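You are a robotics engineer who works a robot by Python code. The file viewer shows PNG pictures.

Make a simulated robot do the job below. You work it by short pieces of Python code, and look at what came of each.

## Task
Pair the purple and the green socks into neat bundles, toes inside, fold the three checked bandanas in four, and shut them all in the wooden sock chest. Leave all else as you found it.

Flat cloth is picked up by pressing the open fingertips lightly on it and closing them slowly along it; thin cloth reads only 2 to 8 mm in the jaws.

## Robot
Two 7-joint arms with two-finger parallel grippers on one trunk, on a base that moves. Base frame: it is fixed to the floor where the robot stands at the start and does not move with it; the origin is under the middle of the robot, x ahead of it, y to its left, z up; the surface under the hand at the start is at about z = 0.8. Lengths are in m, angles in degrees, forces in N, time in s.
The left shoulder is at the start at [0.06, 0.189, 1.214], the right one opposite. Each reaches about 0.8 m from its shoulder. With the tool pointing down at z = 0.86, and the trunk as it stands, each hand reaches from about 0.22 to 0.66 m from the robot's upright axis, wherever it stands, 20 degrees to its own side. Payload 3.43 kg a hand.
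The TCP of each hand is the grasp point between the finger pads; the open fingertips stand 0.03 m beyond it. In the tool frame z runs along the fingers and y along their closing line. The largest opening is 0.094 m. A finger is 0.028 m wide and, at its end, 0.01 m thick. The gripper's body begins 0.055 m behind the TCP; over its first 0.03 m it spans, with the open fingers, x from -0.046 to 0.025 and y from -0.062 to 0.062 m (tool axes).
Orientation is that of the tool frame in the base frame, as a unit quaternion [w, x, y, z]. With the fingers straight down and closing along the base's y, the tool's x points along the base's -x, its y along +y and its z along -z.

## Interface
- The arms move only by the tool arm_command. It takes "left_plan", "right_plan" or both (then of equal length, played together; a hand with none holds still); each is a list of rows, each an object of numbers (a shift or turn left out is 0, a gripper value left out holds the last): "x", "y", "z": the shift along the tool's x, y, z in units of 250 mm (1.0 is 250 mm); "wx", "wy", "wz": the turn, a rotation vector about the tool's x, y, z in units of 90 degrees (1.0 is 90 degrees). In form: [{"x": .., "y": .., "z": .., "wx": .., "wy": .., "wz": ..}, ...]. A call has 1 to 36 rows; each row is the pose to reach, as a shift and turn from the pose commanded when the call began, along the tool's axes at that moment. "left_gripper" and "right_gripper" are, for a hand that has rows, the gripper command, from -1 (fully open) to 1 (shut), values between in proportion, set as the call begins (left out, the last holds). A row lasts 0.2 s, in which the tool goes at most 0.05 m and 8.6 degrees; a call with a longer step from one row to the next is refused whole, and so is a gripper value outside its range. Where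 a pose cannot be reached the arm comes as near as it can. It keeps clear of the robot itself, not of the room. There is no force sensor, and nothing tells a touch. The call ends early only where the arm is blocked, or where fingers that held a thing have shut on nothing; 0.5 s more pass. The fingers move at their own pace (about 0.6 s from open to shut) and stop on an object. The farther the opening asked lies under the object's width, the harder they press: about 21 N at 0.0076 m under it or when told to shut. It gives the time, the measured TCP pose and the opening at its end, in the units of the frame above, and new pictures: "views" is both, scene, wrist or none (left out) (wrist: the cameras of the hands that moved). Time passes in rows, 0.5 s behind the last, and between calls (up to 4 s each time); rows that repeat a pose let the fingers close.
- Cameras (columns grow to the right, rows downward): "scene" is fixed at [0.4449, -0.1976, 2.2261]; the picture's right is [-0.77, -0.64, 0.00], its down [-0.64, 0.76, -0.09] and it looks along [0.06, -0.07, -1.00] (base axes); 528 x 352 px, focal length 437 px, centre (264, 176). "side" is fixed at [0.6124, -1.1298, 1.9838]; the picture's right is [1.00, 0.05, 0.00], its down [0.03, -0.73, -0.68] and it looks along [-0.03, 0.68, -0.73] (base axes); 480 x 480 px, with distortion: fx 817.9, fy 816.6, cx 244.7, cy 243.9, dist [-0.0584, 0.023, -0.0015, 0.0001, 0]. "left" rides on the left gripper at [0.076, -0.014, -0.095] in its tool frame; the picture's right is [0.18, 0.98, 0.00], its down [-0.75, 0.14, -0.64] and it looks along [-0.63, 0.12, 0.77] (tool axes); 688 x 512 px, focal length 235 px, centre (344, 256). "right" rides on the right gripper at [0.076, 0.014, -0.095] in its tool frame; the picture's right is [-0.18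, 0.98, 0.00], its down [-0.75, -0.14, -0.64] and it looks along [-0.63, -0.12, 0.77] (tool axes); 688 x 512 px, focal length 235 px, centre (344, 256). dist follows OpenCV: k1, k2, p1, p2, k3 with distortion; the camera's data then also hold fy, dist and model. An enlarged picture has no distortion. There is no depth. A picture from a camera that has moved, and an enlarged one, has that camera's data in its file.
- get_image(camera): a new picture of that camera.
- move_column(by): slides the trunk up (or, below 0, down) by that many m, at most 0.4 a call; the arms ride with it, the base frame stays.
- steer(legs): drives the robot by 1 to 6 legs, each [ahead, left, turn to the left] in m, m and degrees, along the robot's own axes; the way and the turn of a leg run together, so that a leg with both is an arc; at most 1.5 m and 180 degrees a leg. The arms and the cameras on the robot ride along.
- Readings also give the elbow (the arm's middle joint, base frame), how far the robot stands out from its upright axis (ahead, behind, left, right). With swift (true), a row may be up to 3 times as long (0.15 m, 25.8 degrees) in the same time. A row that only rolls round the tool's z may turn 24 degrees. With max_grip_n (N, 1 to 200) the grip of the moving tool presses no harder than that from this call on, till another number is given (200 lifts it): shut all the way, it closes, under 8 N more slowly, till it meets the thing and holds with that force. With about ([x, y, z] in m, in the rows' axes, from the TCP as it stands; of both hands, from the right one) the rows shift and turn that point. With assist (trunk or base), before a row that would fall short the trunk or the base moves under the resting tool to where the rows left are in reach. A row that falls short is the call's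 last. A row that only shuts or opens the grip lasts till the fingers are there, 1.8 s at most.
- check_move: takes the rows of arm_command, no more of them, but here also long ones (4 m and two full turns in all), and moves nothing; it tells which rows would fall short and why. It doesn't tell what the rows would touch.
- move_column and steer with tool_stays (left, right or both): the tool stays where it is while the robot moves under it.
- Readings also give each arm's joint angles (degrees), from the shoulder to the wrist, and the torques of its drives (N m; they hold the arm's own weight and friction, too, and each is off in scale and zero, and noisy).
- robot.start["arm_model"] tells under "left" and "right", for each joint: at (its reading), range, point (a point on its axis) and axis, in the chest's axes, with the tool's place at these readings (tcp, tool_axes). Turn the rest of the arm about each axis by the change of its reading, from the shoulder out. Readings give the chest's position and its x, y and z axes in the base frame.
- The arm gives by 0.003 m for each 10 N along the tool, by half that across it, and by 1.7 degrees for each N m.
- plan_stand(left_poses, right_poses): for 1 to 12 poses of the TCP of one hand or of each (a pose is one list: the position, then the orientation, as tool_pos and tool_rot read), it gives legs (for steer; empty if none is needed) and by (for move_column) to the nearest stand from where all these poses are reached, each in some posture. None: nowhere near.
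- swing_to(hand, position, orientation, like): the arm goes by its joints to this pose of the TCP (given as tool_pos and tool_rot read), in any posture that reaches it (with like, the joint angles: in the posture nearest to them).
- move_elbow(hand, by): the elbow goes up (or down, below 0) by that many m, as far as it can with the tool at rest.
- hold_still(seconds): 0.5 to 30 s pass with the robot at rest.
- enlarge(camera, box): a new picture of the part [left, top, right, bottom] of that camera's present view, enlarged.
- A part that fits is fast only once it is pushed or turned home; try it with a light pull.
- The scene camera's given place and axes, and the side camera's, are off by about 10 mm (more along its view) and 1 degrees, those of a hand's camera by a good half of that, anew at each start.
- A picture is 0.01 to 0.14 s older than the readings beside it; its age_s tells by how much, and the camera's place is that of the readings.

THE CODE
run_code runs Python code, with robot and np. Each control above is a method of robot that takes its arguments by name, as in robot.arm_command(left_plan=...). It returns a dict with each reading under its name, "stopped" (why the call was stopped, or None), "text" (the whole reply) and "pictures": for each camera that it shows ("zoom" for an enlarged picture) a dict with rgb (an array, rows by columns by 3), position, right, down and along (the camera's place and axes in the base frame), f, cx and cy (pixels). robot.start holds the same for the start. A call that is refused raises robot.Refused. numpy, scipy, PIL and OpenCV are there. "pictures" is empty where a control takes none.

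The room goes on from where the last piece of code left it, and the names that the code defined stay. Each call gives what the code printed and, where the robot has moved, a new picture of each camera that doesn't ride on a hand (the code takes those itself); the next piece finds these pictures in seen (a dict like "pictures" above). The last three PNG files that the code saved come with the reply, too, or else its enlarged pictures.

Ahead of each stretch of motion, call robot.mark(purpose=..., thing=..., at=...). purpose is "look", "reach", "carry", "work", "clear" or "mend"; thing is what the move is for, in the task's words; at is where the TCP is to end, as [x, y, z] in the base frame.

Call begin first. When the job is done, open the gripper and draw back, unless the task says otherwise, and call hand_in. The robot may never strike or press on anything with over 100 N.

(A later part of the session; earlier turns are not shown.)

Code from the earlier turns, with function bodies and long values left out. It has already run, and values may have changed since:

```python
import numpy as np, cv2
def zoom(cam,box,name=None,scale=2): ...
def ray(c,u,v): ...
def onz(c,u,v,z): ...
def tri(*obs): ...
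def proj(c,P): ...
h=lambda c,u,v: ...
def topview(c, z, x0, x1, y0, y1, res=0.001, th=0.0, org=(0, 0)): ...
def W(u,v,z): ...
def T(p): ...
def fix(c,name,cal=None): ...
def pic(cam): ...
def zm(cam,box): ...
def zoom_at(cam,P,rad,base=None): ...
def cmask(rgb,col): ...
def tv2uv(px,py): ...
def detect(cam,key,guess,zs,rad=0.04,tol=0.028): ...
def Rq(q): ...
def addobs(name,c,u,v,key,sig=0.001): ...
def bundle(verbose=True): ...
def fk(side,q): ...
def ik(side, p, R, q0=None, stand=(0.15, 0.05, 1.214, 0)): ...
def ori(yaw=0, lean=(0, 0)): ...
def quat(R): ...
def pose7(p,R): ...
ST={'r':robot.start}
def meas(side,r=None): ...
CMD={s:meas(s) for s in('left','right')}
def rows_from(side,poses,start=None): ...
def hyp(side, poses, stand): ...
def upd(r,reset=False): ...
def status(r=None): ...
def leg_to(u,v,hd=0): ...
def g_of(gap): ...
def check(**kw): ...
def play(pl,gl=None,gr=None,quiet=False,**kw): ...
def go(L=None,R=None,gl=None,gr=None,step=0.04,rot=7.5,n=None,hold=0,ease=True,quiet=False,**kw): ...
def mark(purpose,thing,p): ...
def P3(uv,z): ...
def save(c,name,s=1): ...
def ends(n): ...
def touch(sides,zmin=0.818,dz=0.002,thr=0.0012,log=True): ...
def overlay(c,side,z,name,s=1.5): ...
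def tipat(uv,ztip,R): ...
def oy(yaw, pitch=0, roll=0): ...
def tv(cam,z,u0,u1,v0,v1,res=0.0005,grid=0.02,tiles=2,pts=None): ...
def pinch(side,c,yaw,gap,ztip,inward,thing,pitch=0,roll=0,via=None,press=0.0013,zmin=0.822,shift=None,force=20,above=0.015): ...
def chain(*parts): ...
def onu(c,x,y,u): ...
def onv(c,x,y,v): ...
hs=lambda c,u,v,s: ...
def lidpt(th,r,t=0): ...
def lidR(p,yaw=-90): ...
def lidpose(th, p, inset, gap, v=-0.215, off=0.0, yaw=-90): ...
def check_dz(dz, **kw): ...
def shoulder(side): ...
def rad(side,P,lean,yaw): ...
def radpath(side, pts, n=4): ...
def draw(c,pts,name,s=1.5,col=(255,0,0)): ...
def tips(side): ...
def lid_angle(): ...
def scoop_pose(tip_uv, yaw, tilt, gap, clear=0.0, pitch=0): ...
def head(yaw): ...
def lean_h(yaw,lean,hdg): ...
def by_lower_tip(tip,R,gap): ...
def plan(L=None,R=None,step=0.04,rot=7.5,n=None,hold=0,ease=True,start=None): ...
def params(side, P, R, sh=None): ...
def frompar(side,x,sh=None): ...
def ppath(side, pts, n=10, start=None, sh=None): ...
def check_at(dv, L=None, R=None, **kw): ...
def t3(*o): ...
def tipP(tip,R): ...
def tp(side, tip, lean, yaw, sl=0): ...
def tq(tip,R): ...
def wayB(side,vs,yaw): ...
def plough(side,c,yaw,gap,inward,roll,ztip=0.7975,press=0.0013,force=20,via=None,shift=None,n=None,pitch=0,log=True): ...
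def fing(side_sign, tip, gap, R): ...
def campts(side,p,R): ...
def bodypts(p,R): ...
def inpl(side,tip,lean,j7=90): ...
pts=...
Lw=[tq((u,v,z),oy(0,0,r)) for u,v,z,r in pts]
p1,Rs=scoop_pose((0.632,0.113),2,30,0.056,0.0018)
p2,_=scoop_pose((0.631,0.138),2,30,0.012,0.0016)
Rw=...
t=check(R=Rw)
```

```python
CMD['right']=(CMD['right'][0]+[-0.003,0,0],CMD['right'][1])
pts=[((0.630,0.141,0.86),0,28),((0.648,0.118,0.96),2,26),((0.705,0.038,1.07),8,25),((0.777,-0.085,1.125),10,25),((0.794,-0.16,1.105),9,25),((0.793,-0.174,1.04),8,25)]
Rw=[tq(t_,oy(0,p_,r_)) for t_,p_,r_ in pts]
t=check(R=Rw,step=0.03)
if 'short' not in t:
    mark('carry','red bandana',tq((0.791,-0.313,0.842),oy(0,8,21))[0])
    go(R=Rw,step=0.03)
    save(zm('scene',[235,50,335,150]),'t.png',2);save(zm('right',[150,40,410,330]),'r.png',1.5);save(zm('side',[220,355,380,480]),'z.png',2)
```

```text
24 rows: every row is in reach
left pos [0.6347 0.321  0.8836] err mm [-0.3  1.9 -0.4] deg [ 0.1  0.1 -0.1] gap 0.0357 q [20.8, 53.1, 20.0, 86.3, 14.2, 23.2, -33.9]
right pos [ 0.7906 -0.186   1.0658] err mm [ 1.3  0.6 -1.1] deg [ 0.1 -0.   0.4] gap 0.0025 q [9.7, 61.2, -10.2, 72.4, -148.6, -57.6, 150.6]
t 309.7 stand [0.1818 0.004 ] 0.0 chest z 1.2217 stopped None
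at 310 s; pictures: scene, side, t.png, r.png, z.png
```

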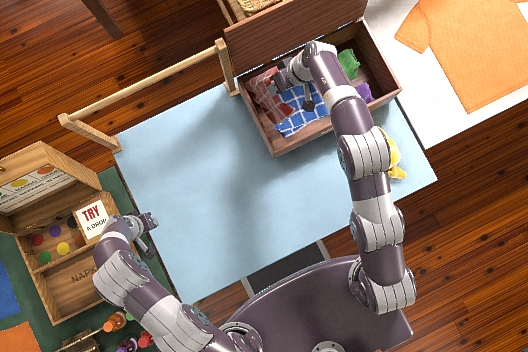

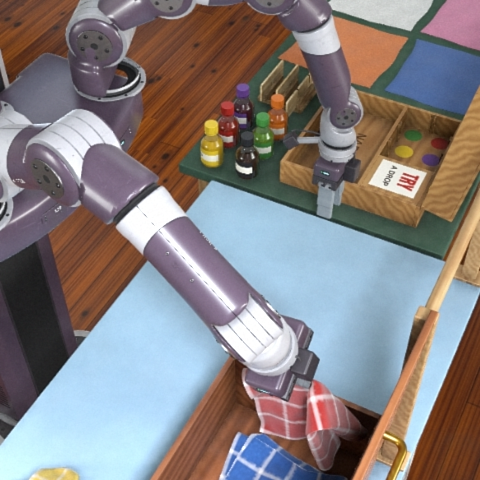

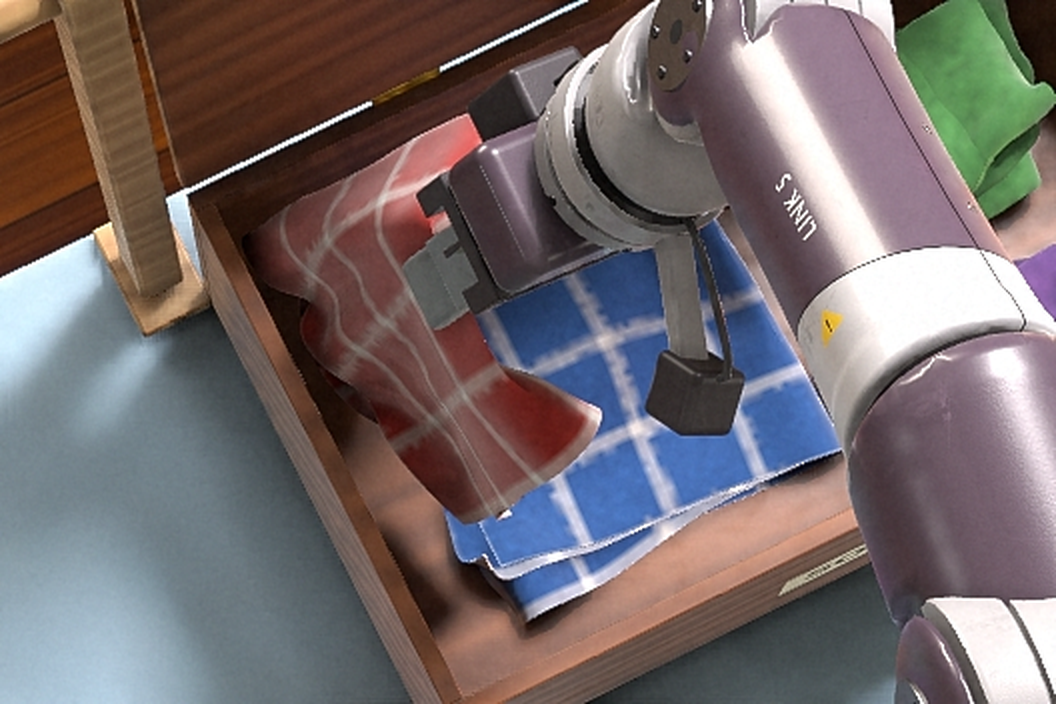

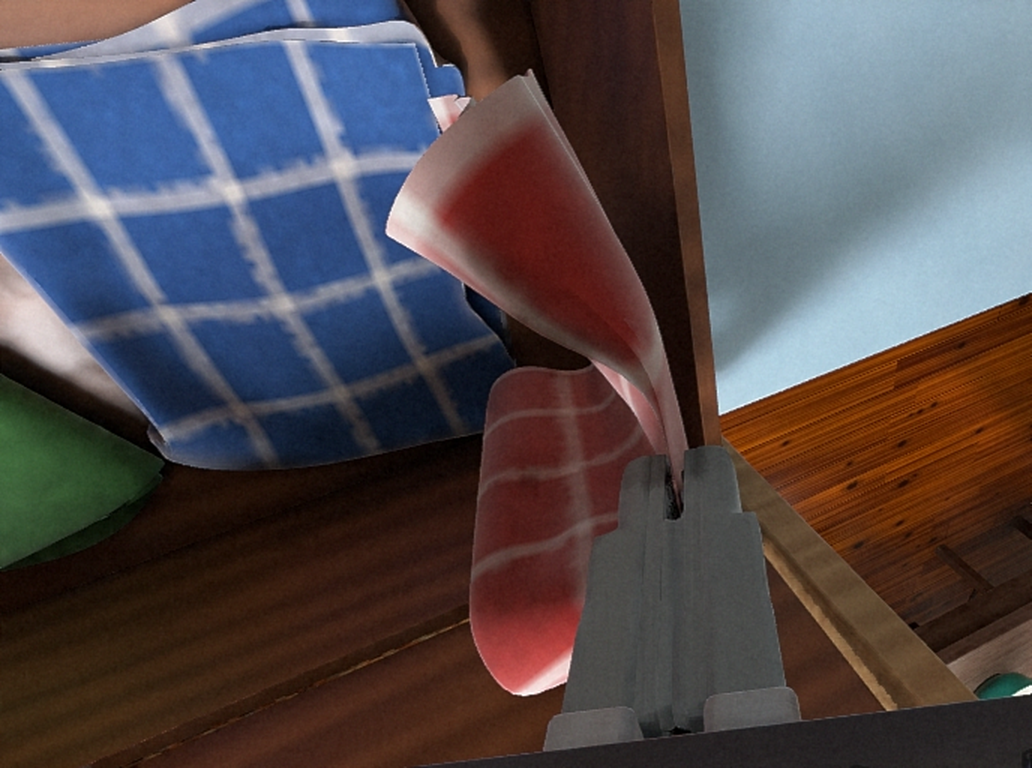

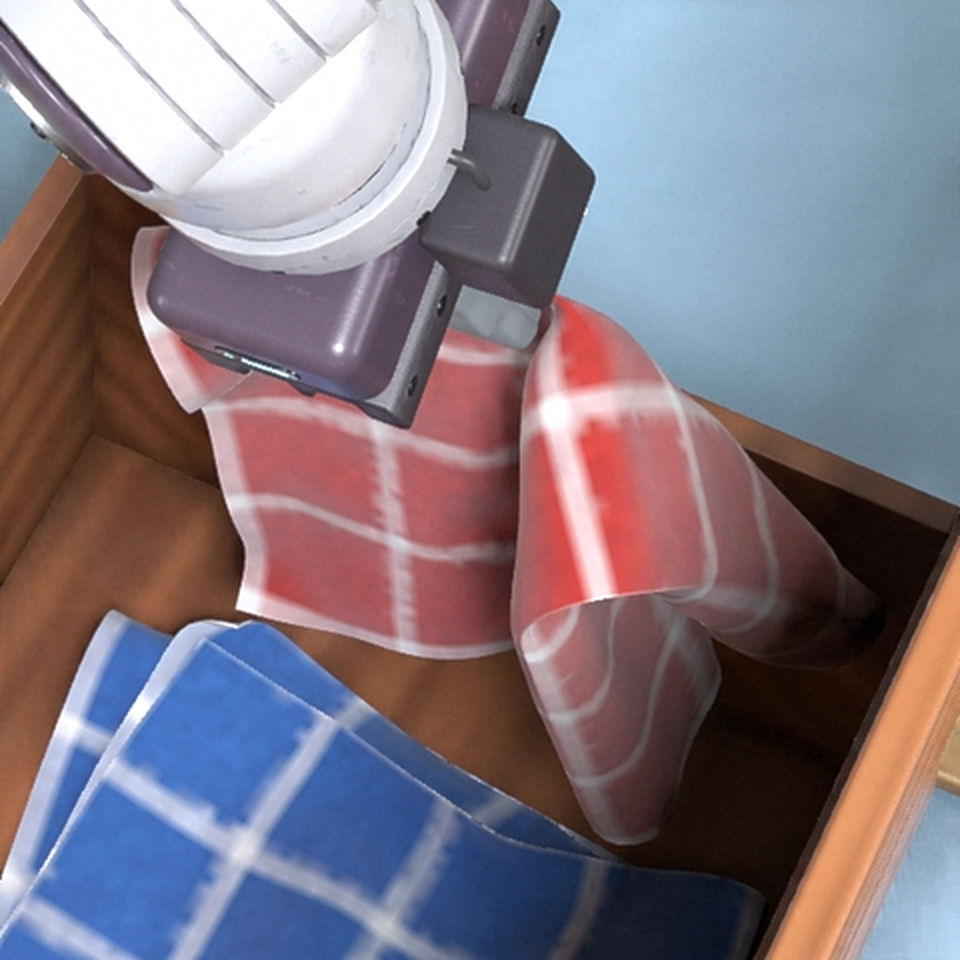

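```python
pts=[((0.792,-0.182,1.0),8,25),((0.791,-0.205,0.972),8,25),((0.790,-0.247,0.947),8,24),((0.790,-0.284,0.911),8,23),((0.790,-0.305,0.872),8,22),((0.790,-0.314,0.843),8,21)]
Rw=[tq(t_,oy(0,p_,r_)) for t_,p_,r_ in pts]
t=check(R=Rw,step=0.022)
if 'short' not in t:
    go(R=Rw,step=0.022)
    save(pic('right'),'r.png',1.4);save(tv('scene',0.825,0.64,0.94,-0.56,-0.10,res=0.0005),'t.png');save(zm('side',[200,380,390,480]),'z.png',2)
```

```text
14 rows: every row is in reach
left pos [0.6347 0.3206 0.8837] err mm [-0.3  1.6 -0.3] deg [ 0.1  0.1 -0.1] gap 0.0357 q [20.8, 53.1, 20.0, 86.3, 14.2, 23.2, -33.8]
right pos [ 0.7876 -0.3244  0.8699] err mm [ 1.5  0.3 -0.8] deg [0.1 0.3 0.2] gap 0.0025 q [22.4, 95.2, -9.5, 38.6, -153.8, -59.9, 141.6]
t 314.0 stand [0.1818 0.004 ] 0.0 chest z 1.2217 stopped None
at 314 s; pictures: scene, side, r.png, t.png, z.png
```

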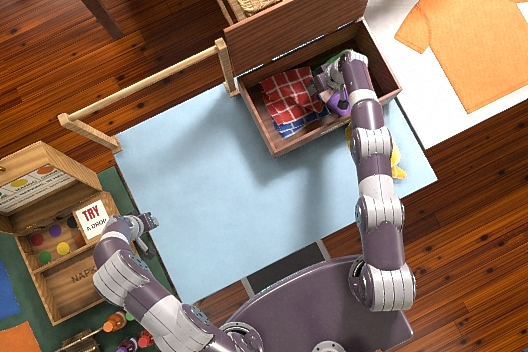

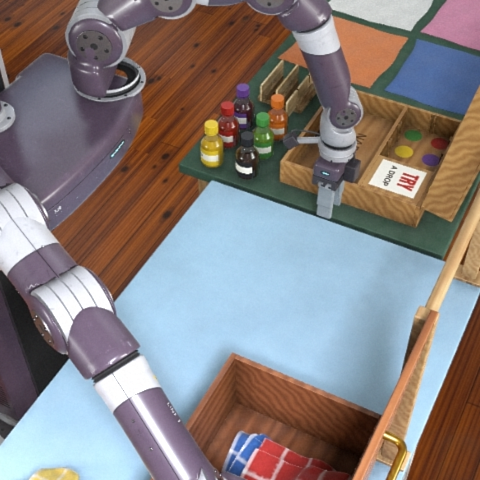

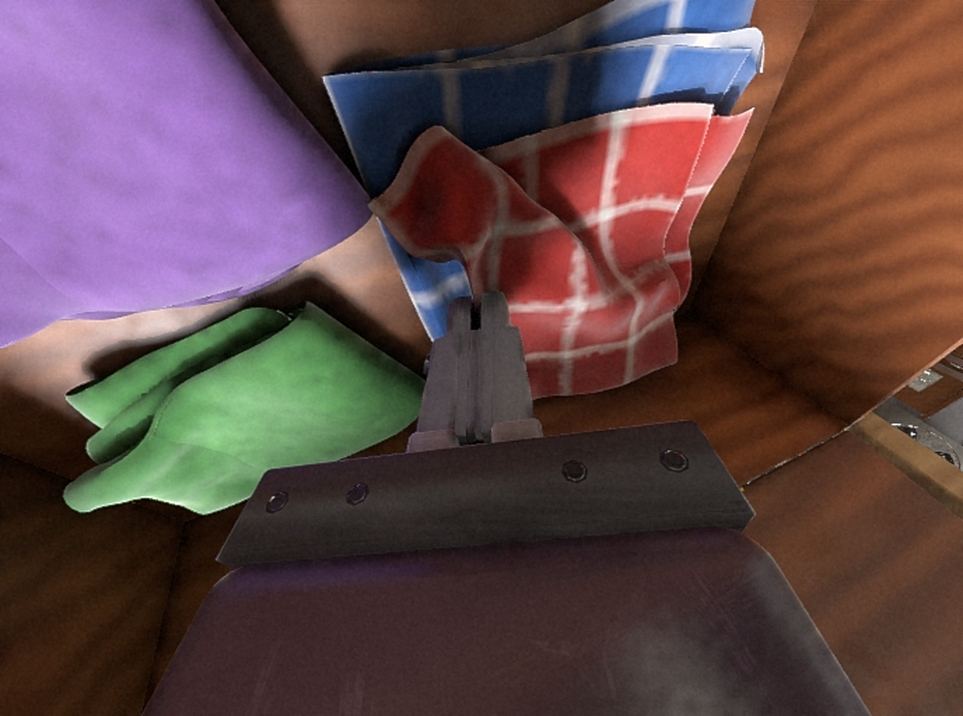

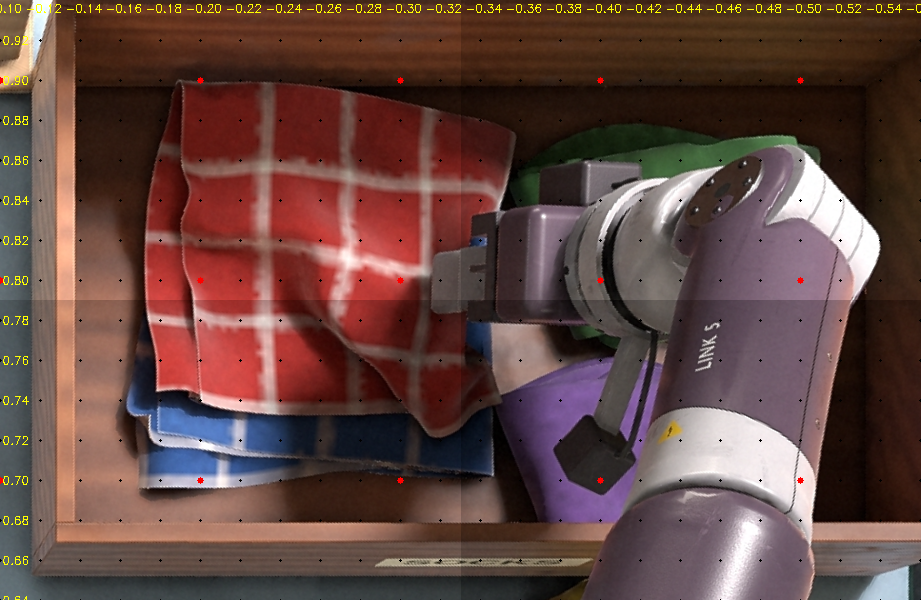

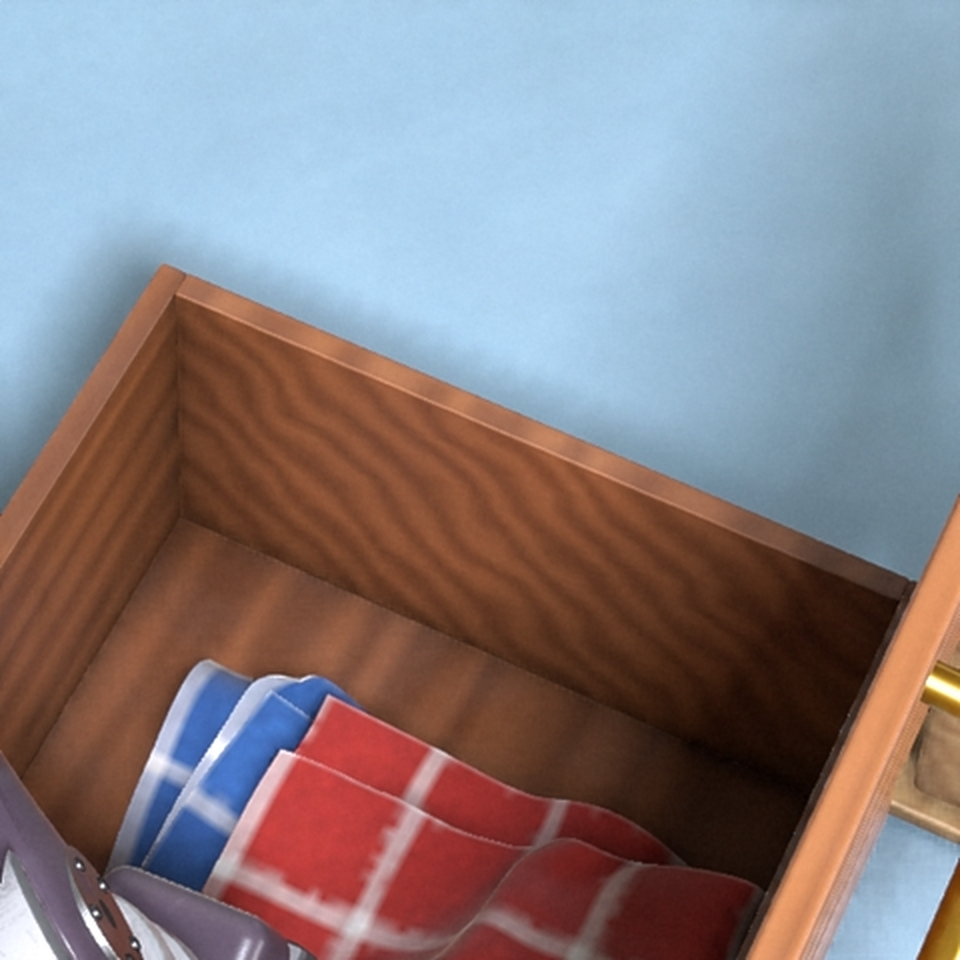

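```python
R0_=CMD['right'][1]
w=[tq((0.789,-0.338,0.848),R0_),tq((0.786,-0.352,0.875),oy(0,9,21)),tq((0.78,-0.352,0.93),oy(2,12,21)),
   tp('right',(0.73,-0.35,0.99),24,12,18),tp('right',(0.635,-0.35,0.985),28,28,9),tp('right',(0.575,-0.352,0.92),17,46,1),tp('right',(0.567,-0.358,0.865),4,55,0)]
Rw=ppath('right',w)
t=check(R=Rw,step=0.035)
if 'short' not in t:
    pl=plan(R=Rw,step=0.035)
    mark('clear','red bandana',w[2][0])
    pl={'right':[CMD['right']]+pl['right']}
    k=next(i for i,(p,R) in enumerate(pl['right']) if p[2]>0.96)
    play({'right':pl['right'][:k]},gr=0.026,quiet=True)
    mark('reach','yellow bandana',Rw[-1][0])
    play({'right':pl['right'][k:]},gr=0.04)
    save(pic('right'),'r.png',1.4);save(tv('scene',0.825,0.64,0.94,-0.56,-0.10,res=0.0005),'t.png');save(tv('right',0.799,0.50,0.64,-0.43,-0.29,res=0.0002),'z.png')
```

```text
18 rows: every row is in reach
left pos [0.6341 0.3205 0.8837] err mm [-0.9  1.5 -0.3] deg [ 0.1  0.  -0.1] gap 0.0357 q [20.8, 53.7, 25.3, 80.7, 14.3, 22.9, -34.0]
right pos [ 0.565  -0.3543  0.8947] err mm [-0.1  2.7 -0.2] deg [ 0.1 -0.5  0.5] gap 0.0406 q [28.1, 64.9, -8.6, 119.4, -77.6, -0.4, -6.1]
t 319.7 stand [0.1818 0.004 ] 0.0 chest z 1.2402 stopped None
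at 320 s; pictures: scene, side, r.png, t.png, z.png
```

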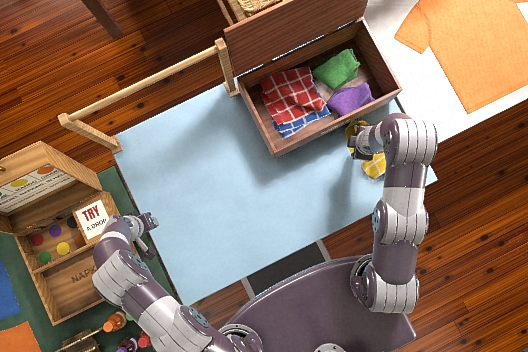

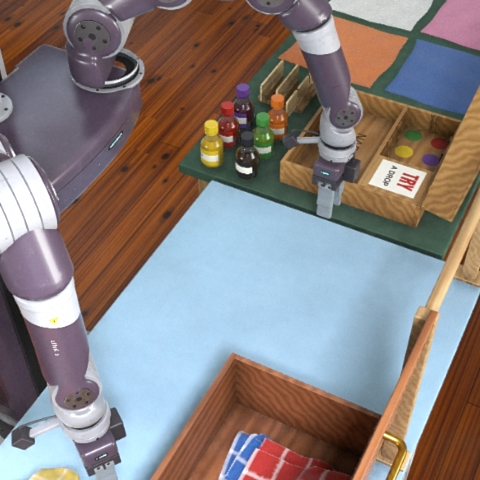

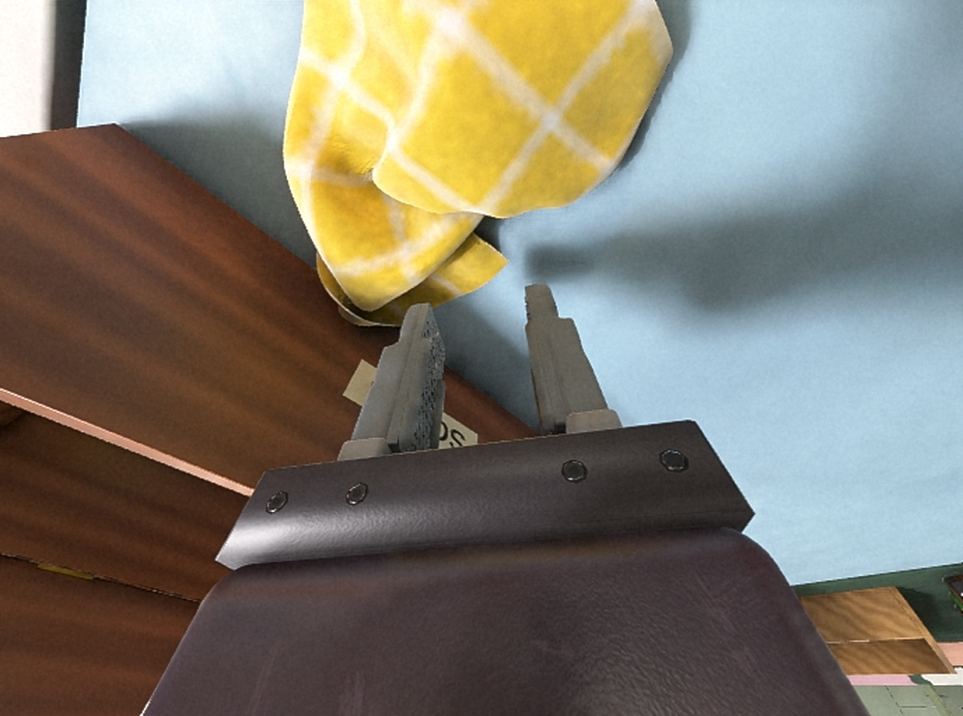

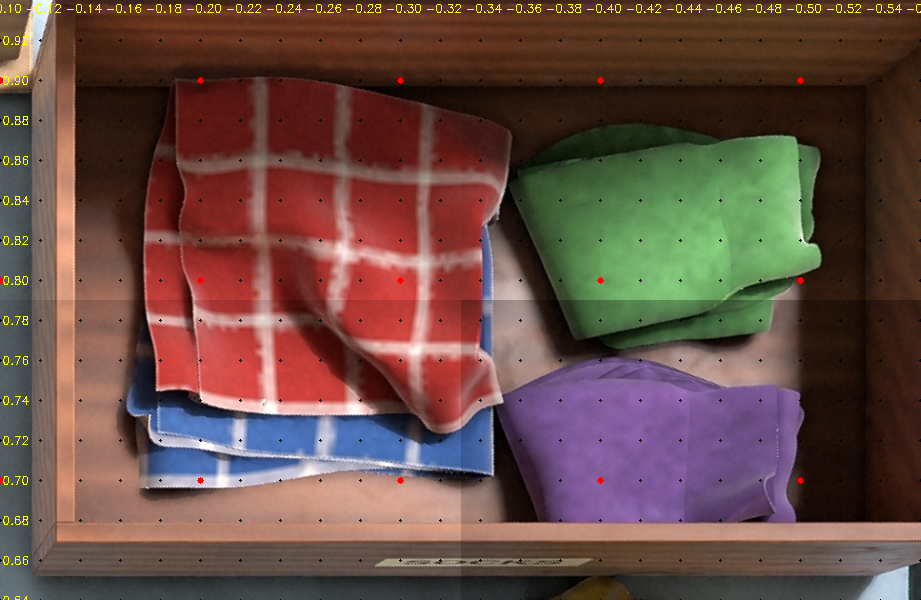

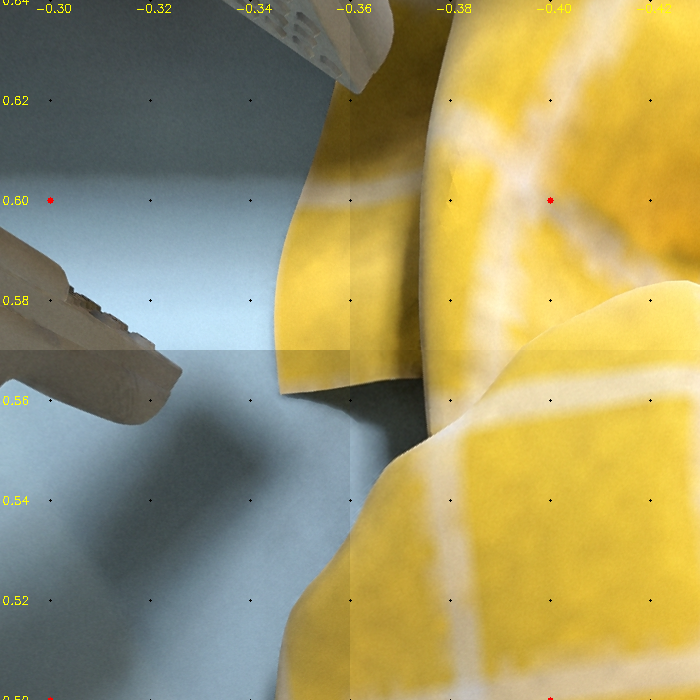

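```python
plough('right',(0.572,-0.3585),55,0.04,(0.819,-0.574),-1.2,ztip=0.798,force=25,via=[(tipat((0.571,-0.358),0.825,oy(55,0,-0.5)),oy(55,0,-0.5))])
save(zm('right',[260,130,420,260]),'r.png',1.4);save(zm('side',[50,420,140,480]),'z.png',2)
```

```text
first touch err 66.2 [ 0.5655 -0.3553  0.8942]
left pos [0.6344 0.3204 0.8836] err mm [-0.6  1.4 -0.4] deg [ 0.1  0.1 -0.1] gap 0.0357 q [20.8, 53.7, 25.3, 80.7, 14.3, 22.9, -34.0]
right pos [ 0.5661 -0.3557  0.8967] err mm [-20.1  12.8   3.9] deg [-1.3 -3.1  0.5] gap 0.0 q [28.1, 65.4, -10.2, 120.3, -77.3, -0.3, -6.5]
t 321.9 stand [0.1818 0.004 ] 0.0 chest z 1.2402 stopped None
at 322 s; pictures: scene, side, r.png, z.png
```

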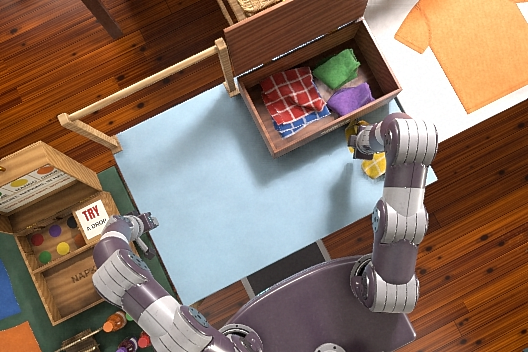

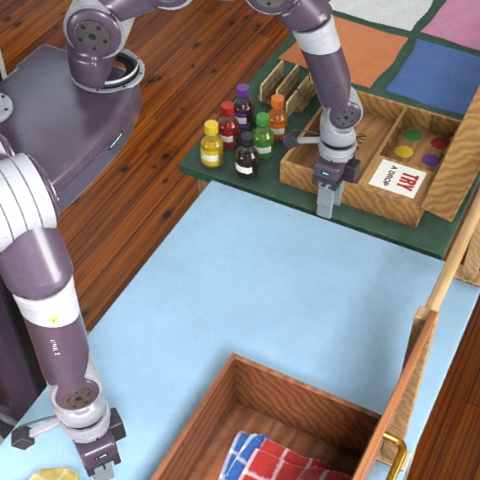

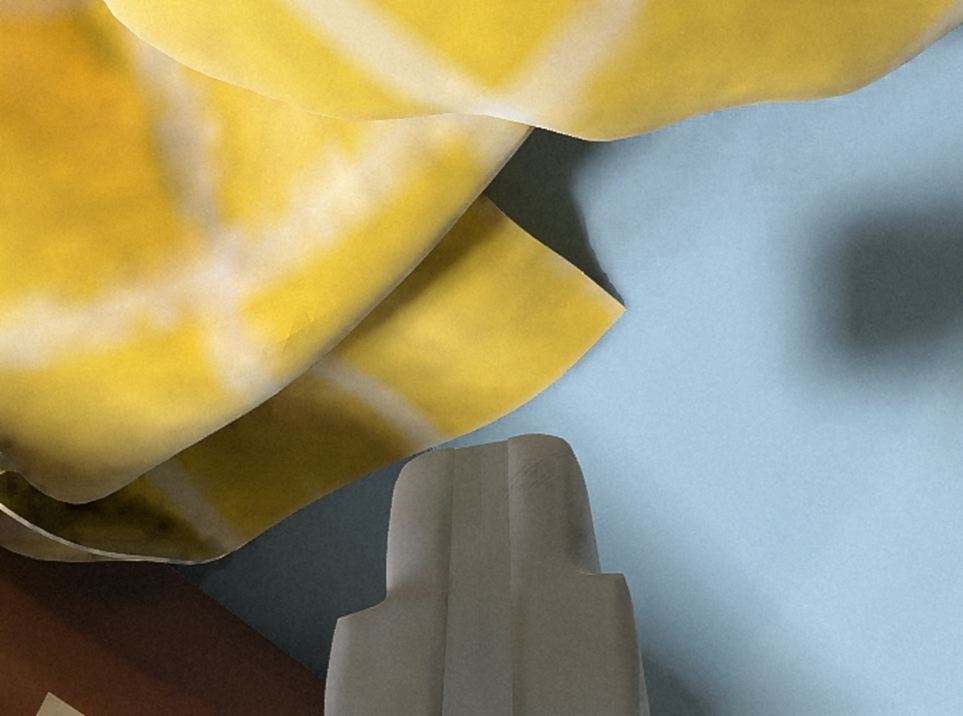

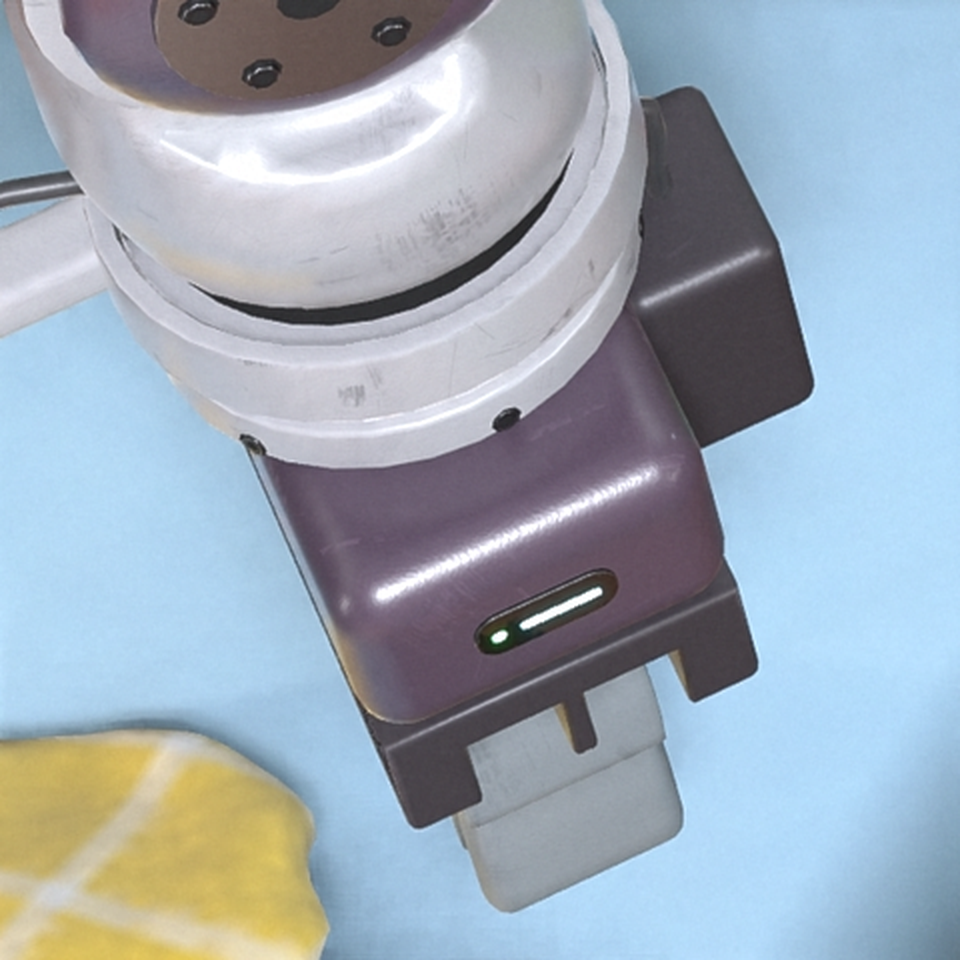

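```python
print(ST['r']['text'])
upd(ST['r']);CMD['right']=meas('right')
print(params('right',*CMD['right']).round(3))
R2=oy(55,0,-1.2);pe=tipat((0.572,-0.3585),0.812,R2)
check(R=[(pe,R2)],step=0.02)
for sl in(-3,-6,3,6):
    Rw=ppath('right',[tp('right',(0.568,-0.357,0.858),3,55,sl),tp('right',(0.57,-0.358,0.842),-3 if sl<0 else 10,55,sl/2),tp('right',(0.571,-0.358,0.826),-2 if sl<0 else 6,55,0),(pe,R2)])
    print(sl);check(R=Rw,step=0.012,rot=3)
```

```text
time: 321.9
left_tool_pos: [0.7101, 0.0297, 0.8836]
left_tool_rot: [-0.012, 0.212, 0.976, -0.05]
left_finger_gap: 0.0357
left_joint angles: [20.8, 53.7, 25.3, 80.7, 14.3, 22.9, -34.0]
left_joint torques: [-0.24, -14.06, -8.03, -2.23, 0.17, 0.13, -0.02]
left_elbow: [0.591, 0.0579, 1.331]
right_tool_pos: [0.3686, -0.5578, 0.8967]
right_tool_rot: [0.016, -0.268, 0.963, -0.036]
right_finger_gap: 0.0
right_joint angles: [28.1, 65.4, -10.2, 120.3, -77.3, -0.3, -6.5]
right_joint torques: [0.21, -14.57, -7.38, -1.0, -0.04, 0.05, -0.12]
right_elbow: [0.322, -0.5, 1.3689]
right hand out of reach, approached as far as the arm can: row 1 (row 1: the arm can't take that pose from this posture; short by 0.02 m and 0.0 degrees)
right joints allow a turn about the tool's z of: [250.0, -250.0]
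trunk travel left (down, up): [-0.813, 0.177]
robot x, y, heading: [0.1672, -0.0715, -24.4]
stands out: [0.51, 0.26, 0.39, 0.44]
chest position: [0.1705, -0.07, 1.2402]
chest axes: [[0.9091, -0.4167, -0.0021], [0.4167, 0.9091, 0.0002], [0.0018, -0.001, 1.0]]
[ 0.566 -0.356  0.897  4.511  0.167 55.503]
4 rows: right hand would fall short: row 3, 4 (row 3: joint 5 at its end (1 is at the shoulder); short by 0.016 m and 1.0 degrees; another posture of the arm reaches the last pose; with assist the robot looks for a place from which the rows are in reach)
-3
7 rows: every row is in reach
-6
9 rows: every row is in reach
3
8 rows: right hand would fall short: row 7 (row 7: the arm can't take that pose from this posture; short by 0.005 m and 2.0 degrees; another posture of the arm reaches the last pose; with assist the robot looks for a place from which the rows are in reach)
6
10 rows: right hand would fall short: row 9 (row 9: the arm can't take that pose from this posture; short by 0.005 m and 2.0 degrees; another posture of the arm reaches the last pose; with assist the robot looks for a place from which the rows are in reach)
at 322 s; pictures: scene, side
```

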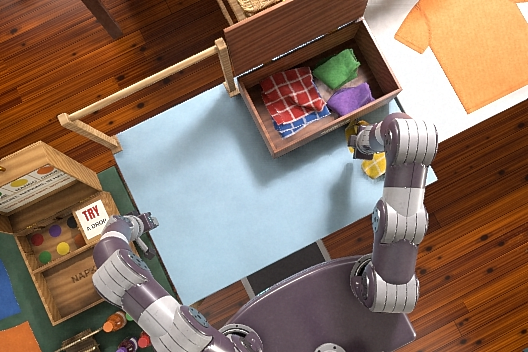

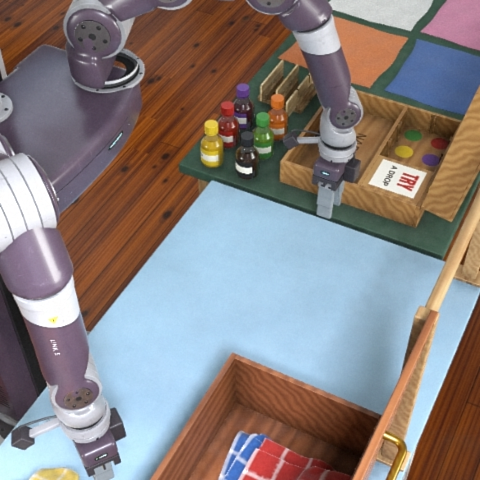

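```python
_play=play
def play(pl,gl=None,gr=None,quiet=False,**kw):
    r=_play(pl,gl,gr,quiet,**kw)
    if 'out of reach' in r['text']:
        print([l for l in r['text'].split('\n') if 'out of reach' in l])
        for s in pl: CMD[s]=meas(s)
        status();raise RuntimeError('row fell short')
    return r
sl=-4
Rw=ppath('right',[tp('right',(0.568,-0.357,0.858),3,55,sl),tp('right',(0.57,-0.358,0.842),-3,55,sl/2),tp('right',(0.571,-0.358,0.826),-2,55,0),(pe,R2)])
t=check(R=Rw,step=0.012,rot=3)
if 'short' not in t:
    mark('mend','yellow bandana',pe)
    go(R=Rw,step=0.012,rot=3,gr=0.04)
    save(zm('right',[240,110,440,260]),'r.png',1.4);save(tv('right',0.800,0.50,0.64,-0.43,-0.29,res=0.0002),'z.png')
```

```text
8 rows: every row is in reach
left pos [0.6344 0.3203 0.8836] err mm [-0.6  1.2 -0.4] deg [ 0.1  0.1 -0.1] gap 0.0357 q [20.8, 53.3, 28.4, 77.8, 14.2, 23.2, -33.8]
right pos [ 0.5716 -0.3593  0.8414] err mm [ 0.1 -1.1 -0.6] deg [ 0.3 -0.1 -0.1] gap 0.04 q [28.2, 82.6, -22.0, 114.9, 3.8, 3.2, -87.1]
t 324.3 stand [0.1818 0.004 ] 0.0 chest z 1.2463 stopped None
at 324 s; pictures: scene, side, r.png, z.png
```

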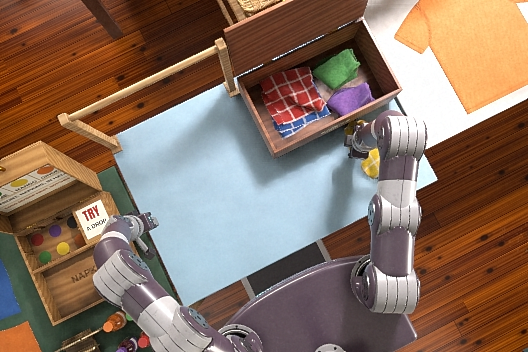

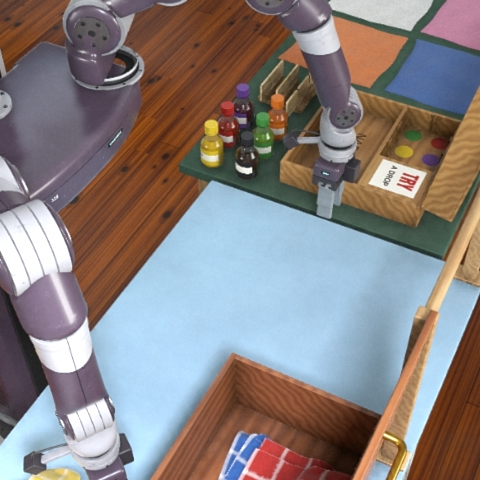

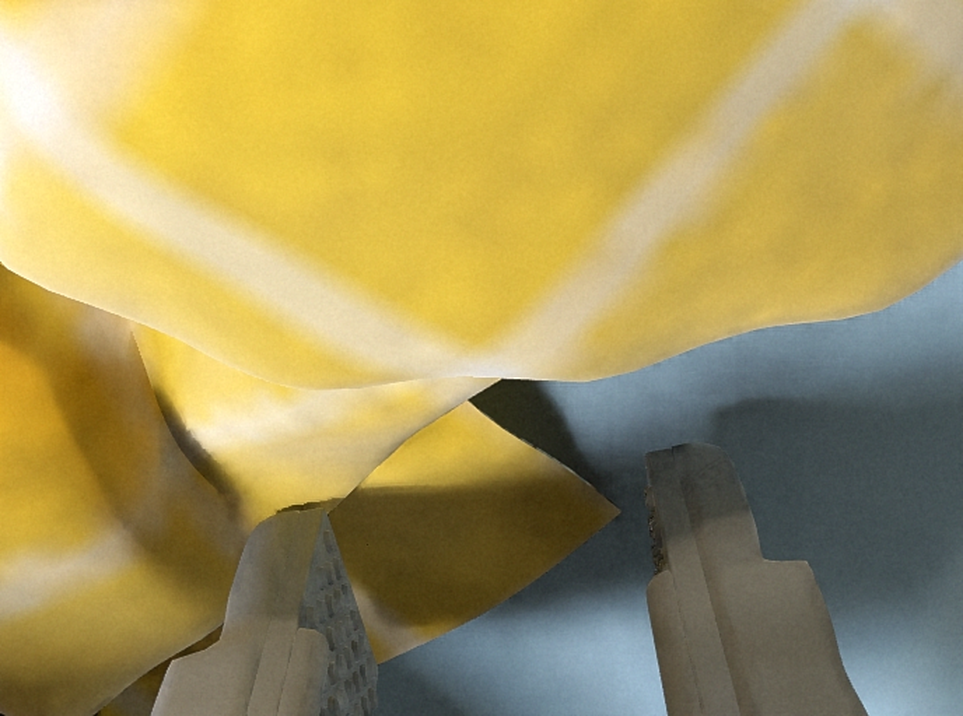

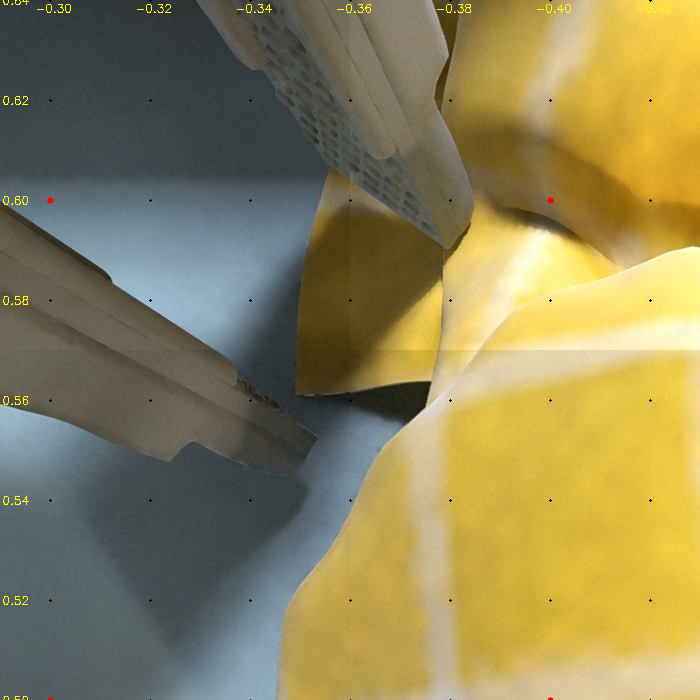

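```python
c=(0.5725,-0.3535)
t=check(R=[(tipat(c,0.797,R2),R2),(tipat(np.array(c)+0.016*np.array([0.819,-0.574]),0.796,R2),R2)],step=0.008)
if 'short' not in t:
    mark('reach','yellow bandana',tipat(c,0.798,R2))
    plough('right',c,55,0.036,(0.819,-0.574),-1.2,ztip=0.798,force=25,via=[(tipat(c,0.809,R2),R2)],shift=0.0145)
    save(zm('right',[260,130,420,260]),'r.png',1.4);save(zm('scene',[330,110,400,175]),'z.png',2)
```

```text
5 rows: every row is in reach
first touch err 1.4 [ 0.5721 -0.3542  0.8294]
left pos [0.6342 0.3207 0.8835] err mm [-0.8  1.7 -0.5] deg [ 0.1  0.  -0.1] gap 0.0357 q [20.7, 53.3, 28.4, 77.7, 14.1, 23.2, -33.8]
right pos [ 0.5837 -0.3617  0.8296] err mm [-0.1 -0.2  1.6] deg [ 0.1  0.1 -0.2] gap 0.0 q [27.5, 85.2, -21.8, 110.0, -0.9, 5.5, -81.7]
t 326.0 stand [0.1818 0.004 ] 0.0 chest z 1.246 stopped None
at 326 s; pictures: scene, side, r.png, z.png
```

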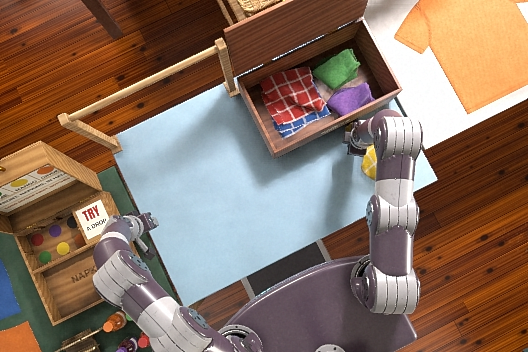

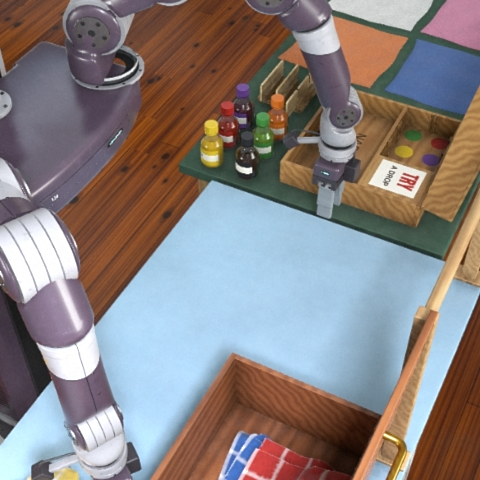

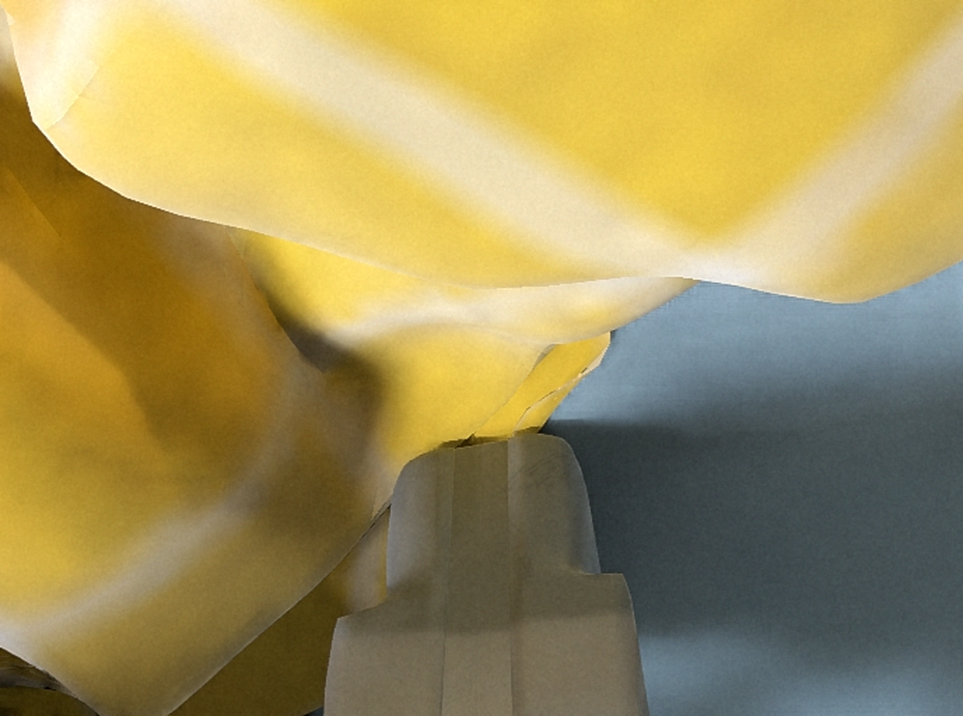

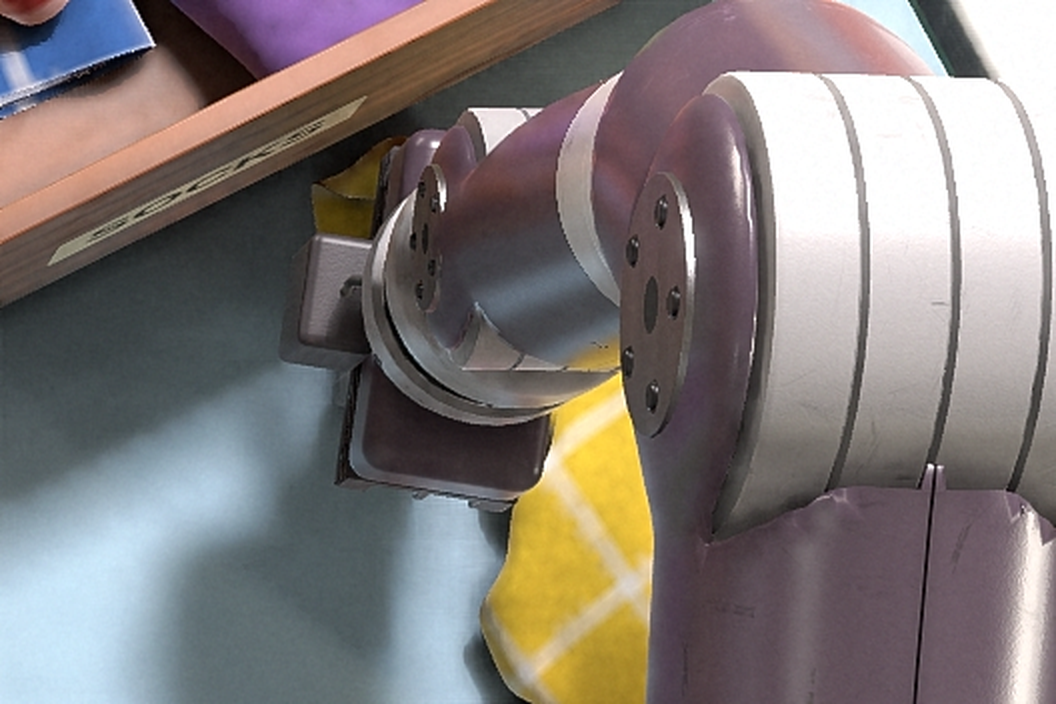

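```python
p,R=CMD['right']
w=[(p+[-0.002,0.002,0.012],R),(p+[-0.018,0.026,0.045],oy(55,0,0))]
t=check(R=w,step=0.02)
if 'short' not in t:
    mark('mend','yellow bandana',w[-1][0])
    go(R=w[:1],n=1,quiet=True);go(R=w[1:],n=3,gr=0.04)
    save(zm('right',[200,90,420,255]),'r.png',1.4);save(tv('right',0.800,0.50,0.66,-0.45,-0.29,res=0.0002),'z.png');save(tv('scene',0.81,0.38,0.66,-0.53,-0.29,res=0.0003),'t.png')
```

```text
4 rows: every row is in reach
left pos [0.6342 0.3206 0.8836] err mm [-0.8  1.6 -0.4] deg [ 0.1  0.1 -0.1] gap 0.0357 q [20.8, 53.3, 28.4, 77.8, 14.1, 23.2, -33.8]
right pos [ 0.5663 -0.3364  0.8734] err mm [ 0.4 -1.   0.4] deg [ 0.1 -0.3 -0.1] gap 0.04 q [25.4, 75.9, -20.6, 120.7, 4.5, 3.6, -85.1]
t 328.4 stand [0.1818 0.004 ] 0.0 chest z 1.2459 stopped None
at 328 s; pictures: scene, side, r.png, z.png, t.png
```

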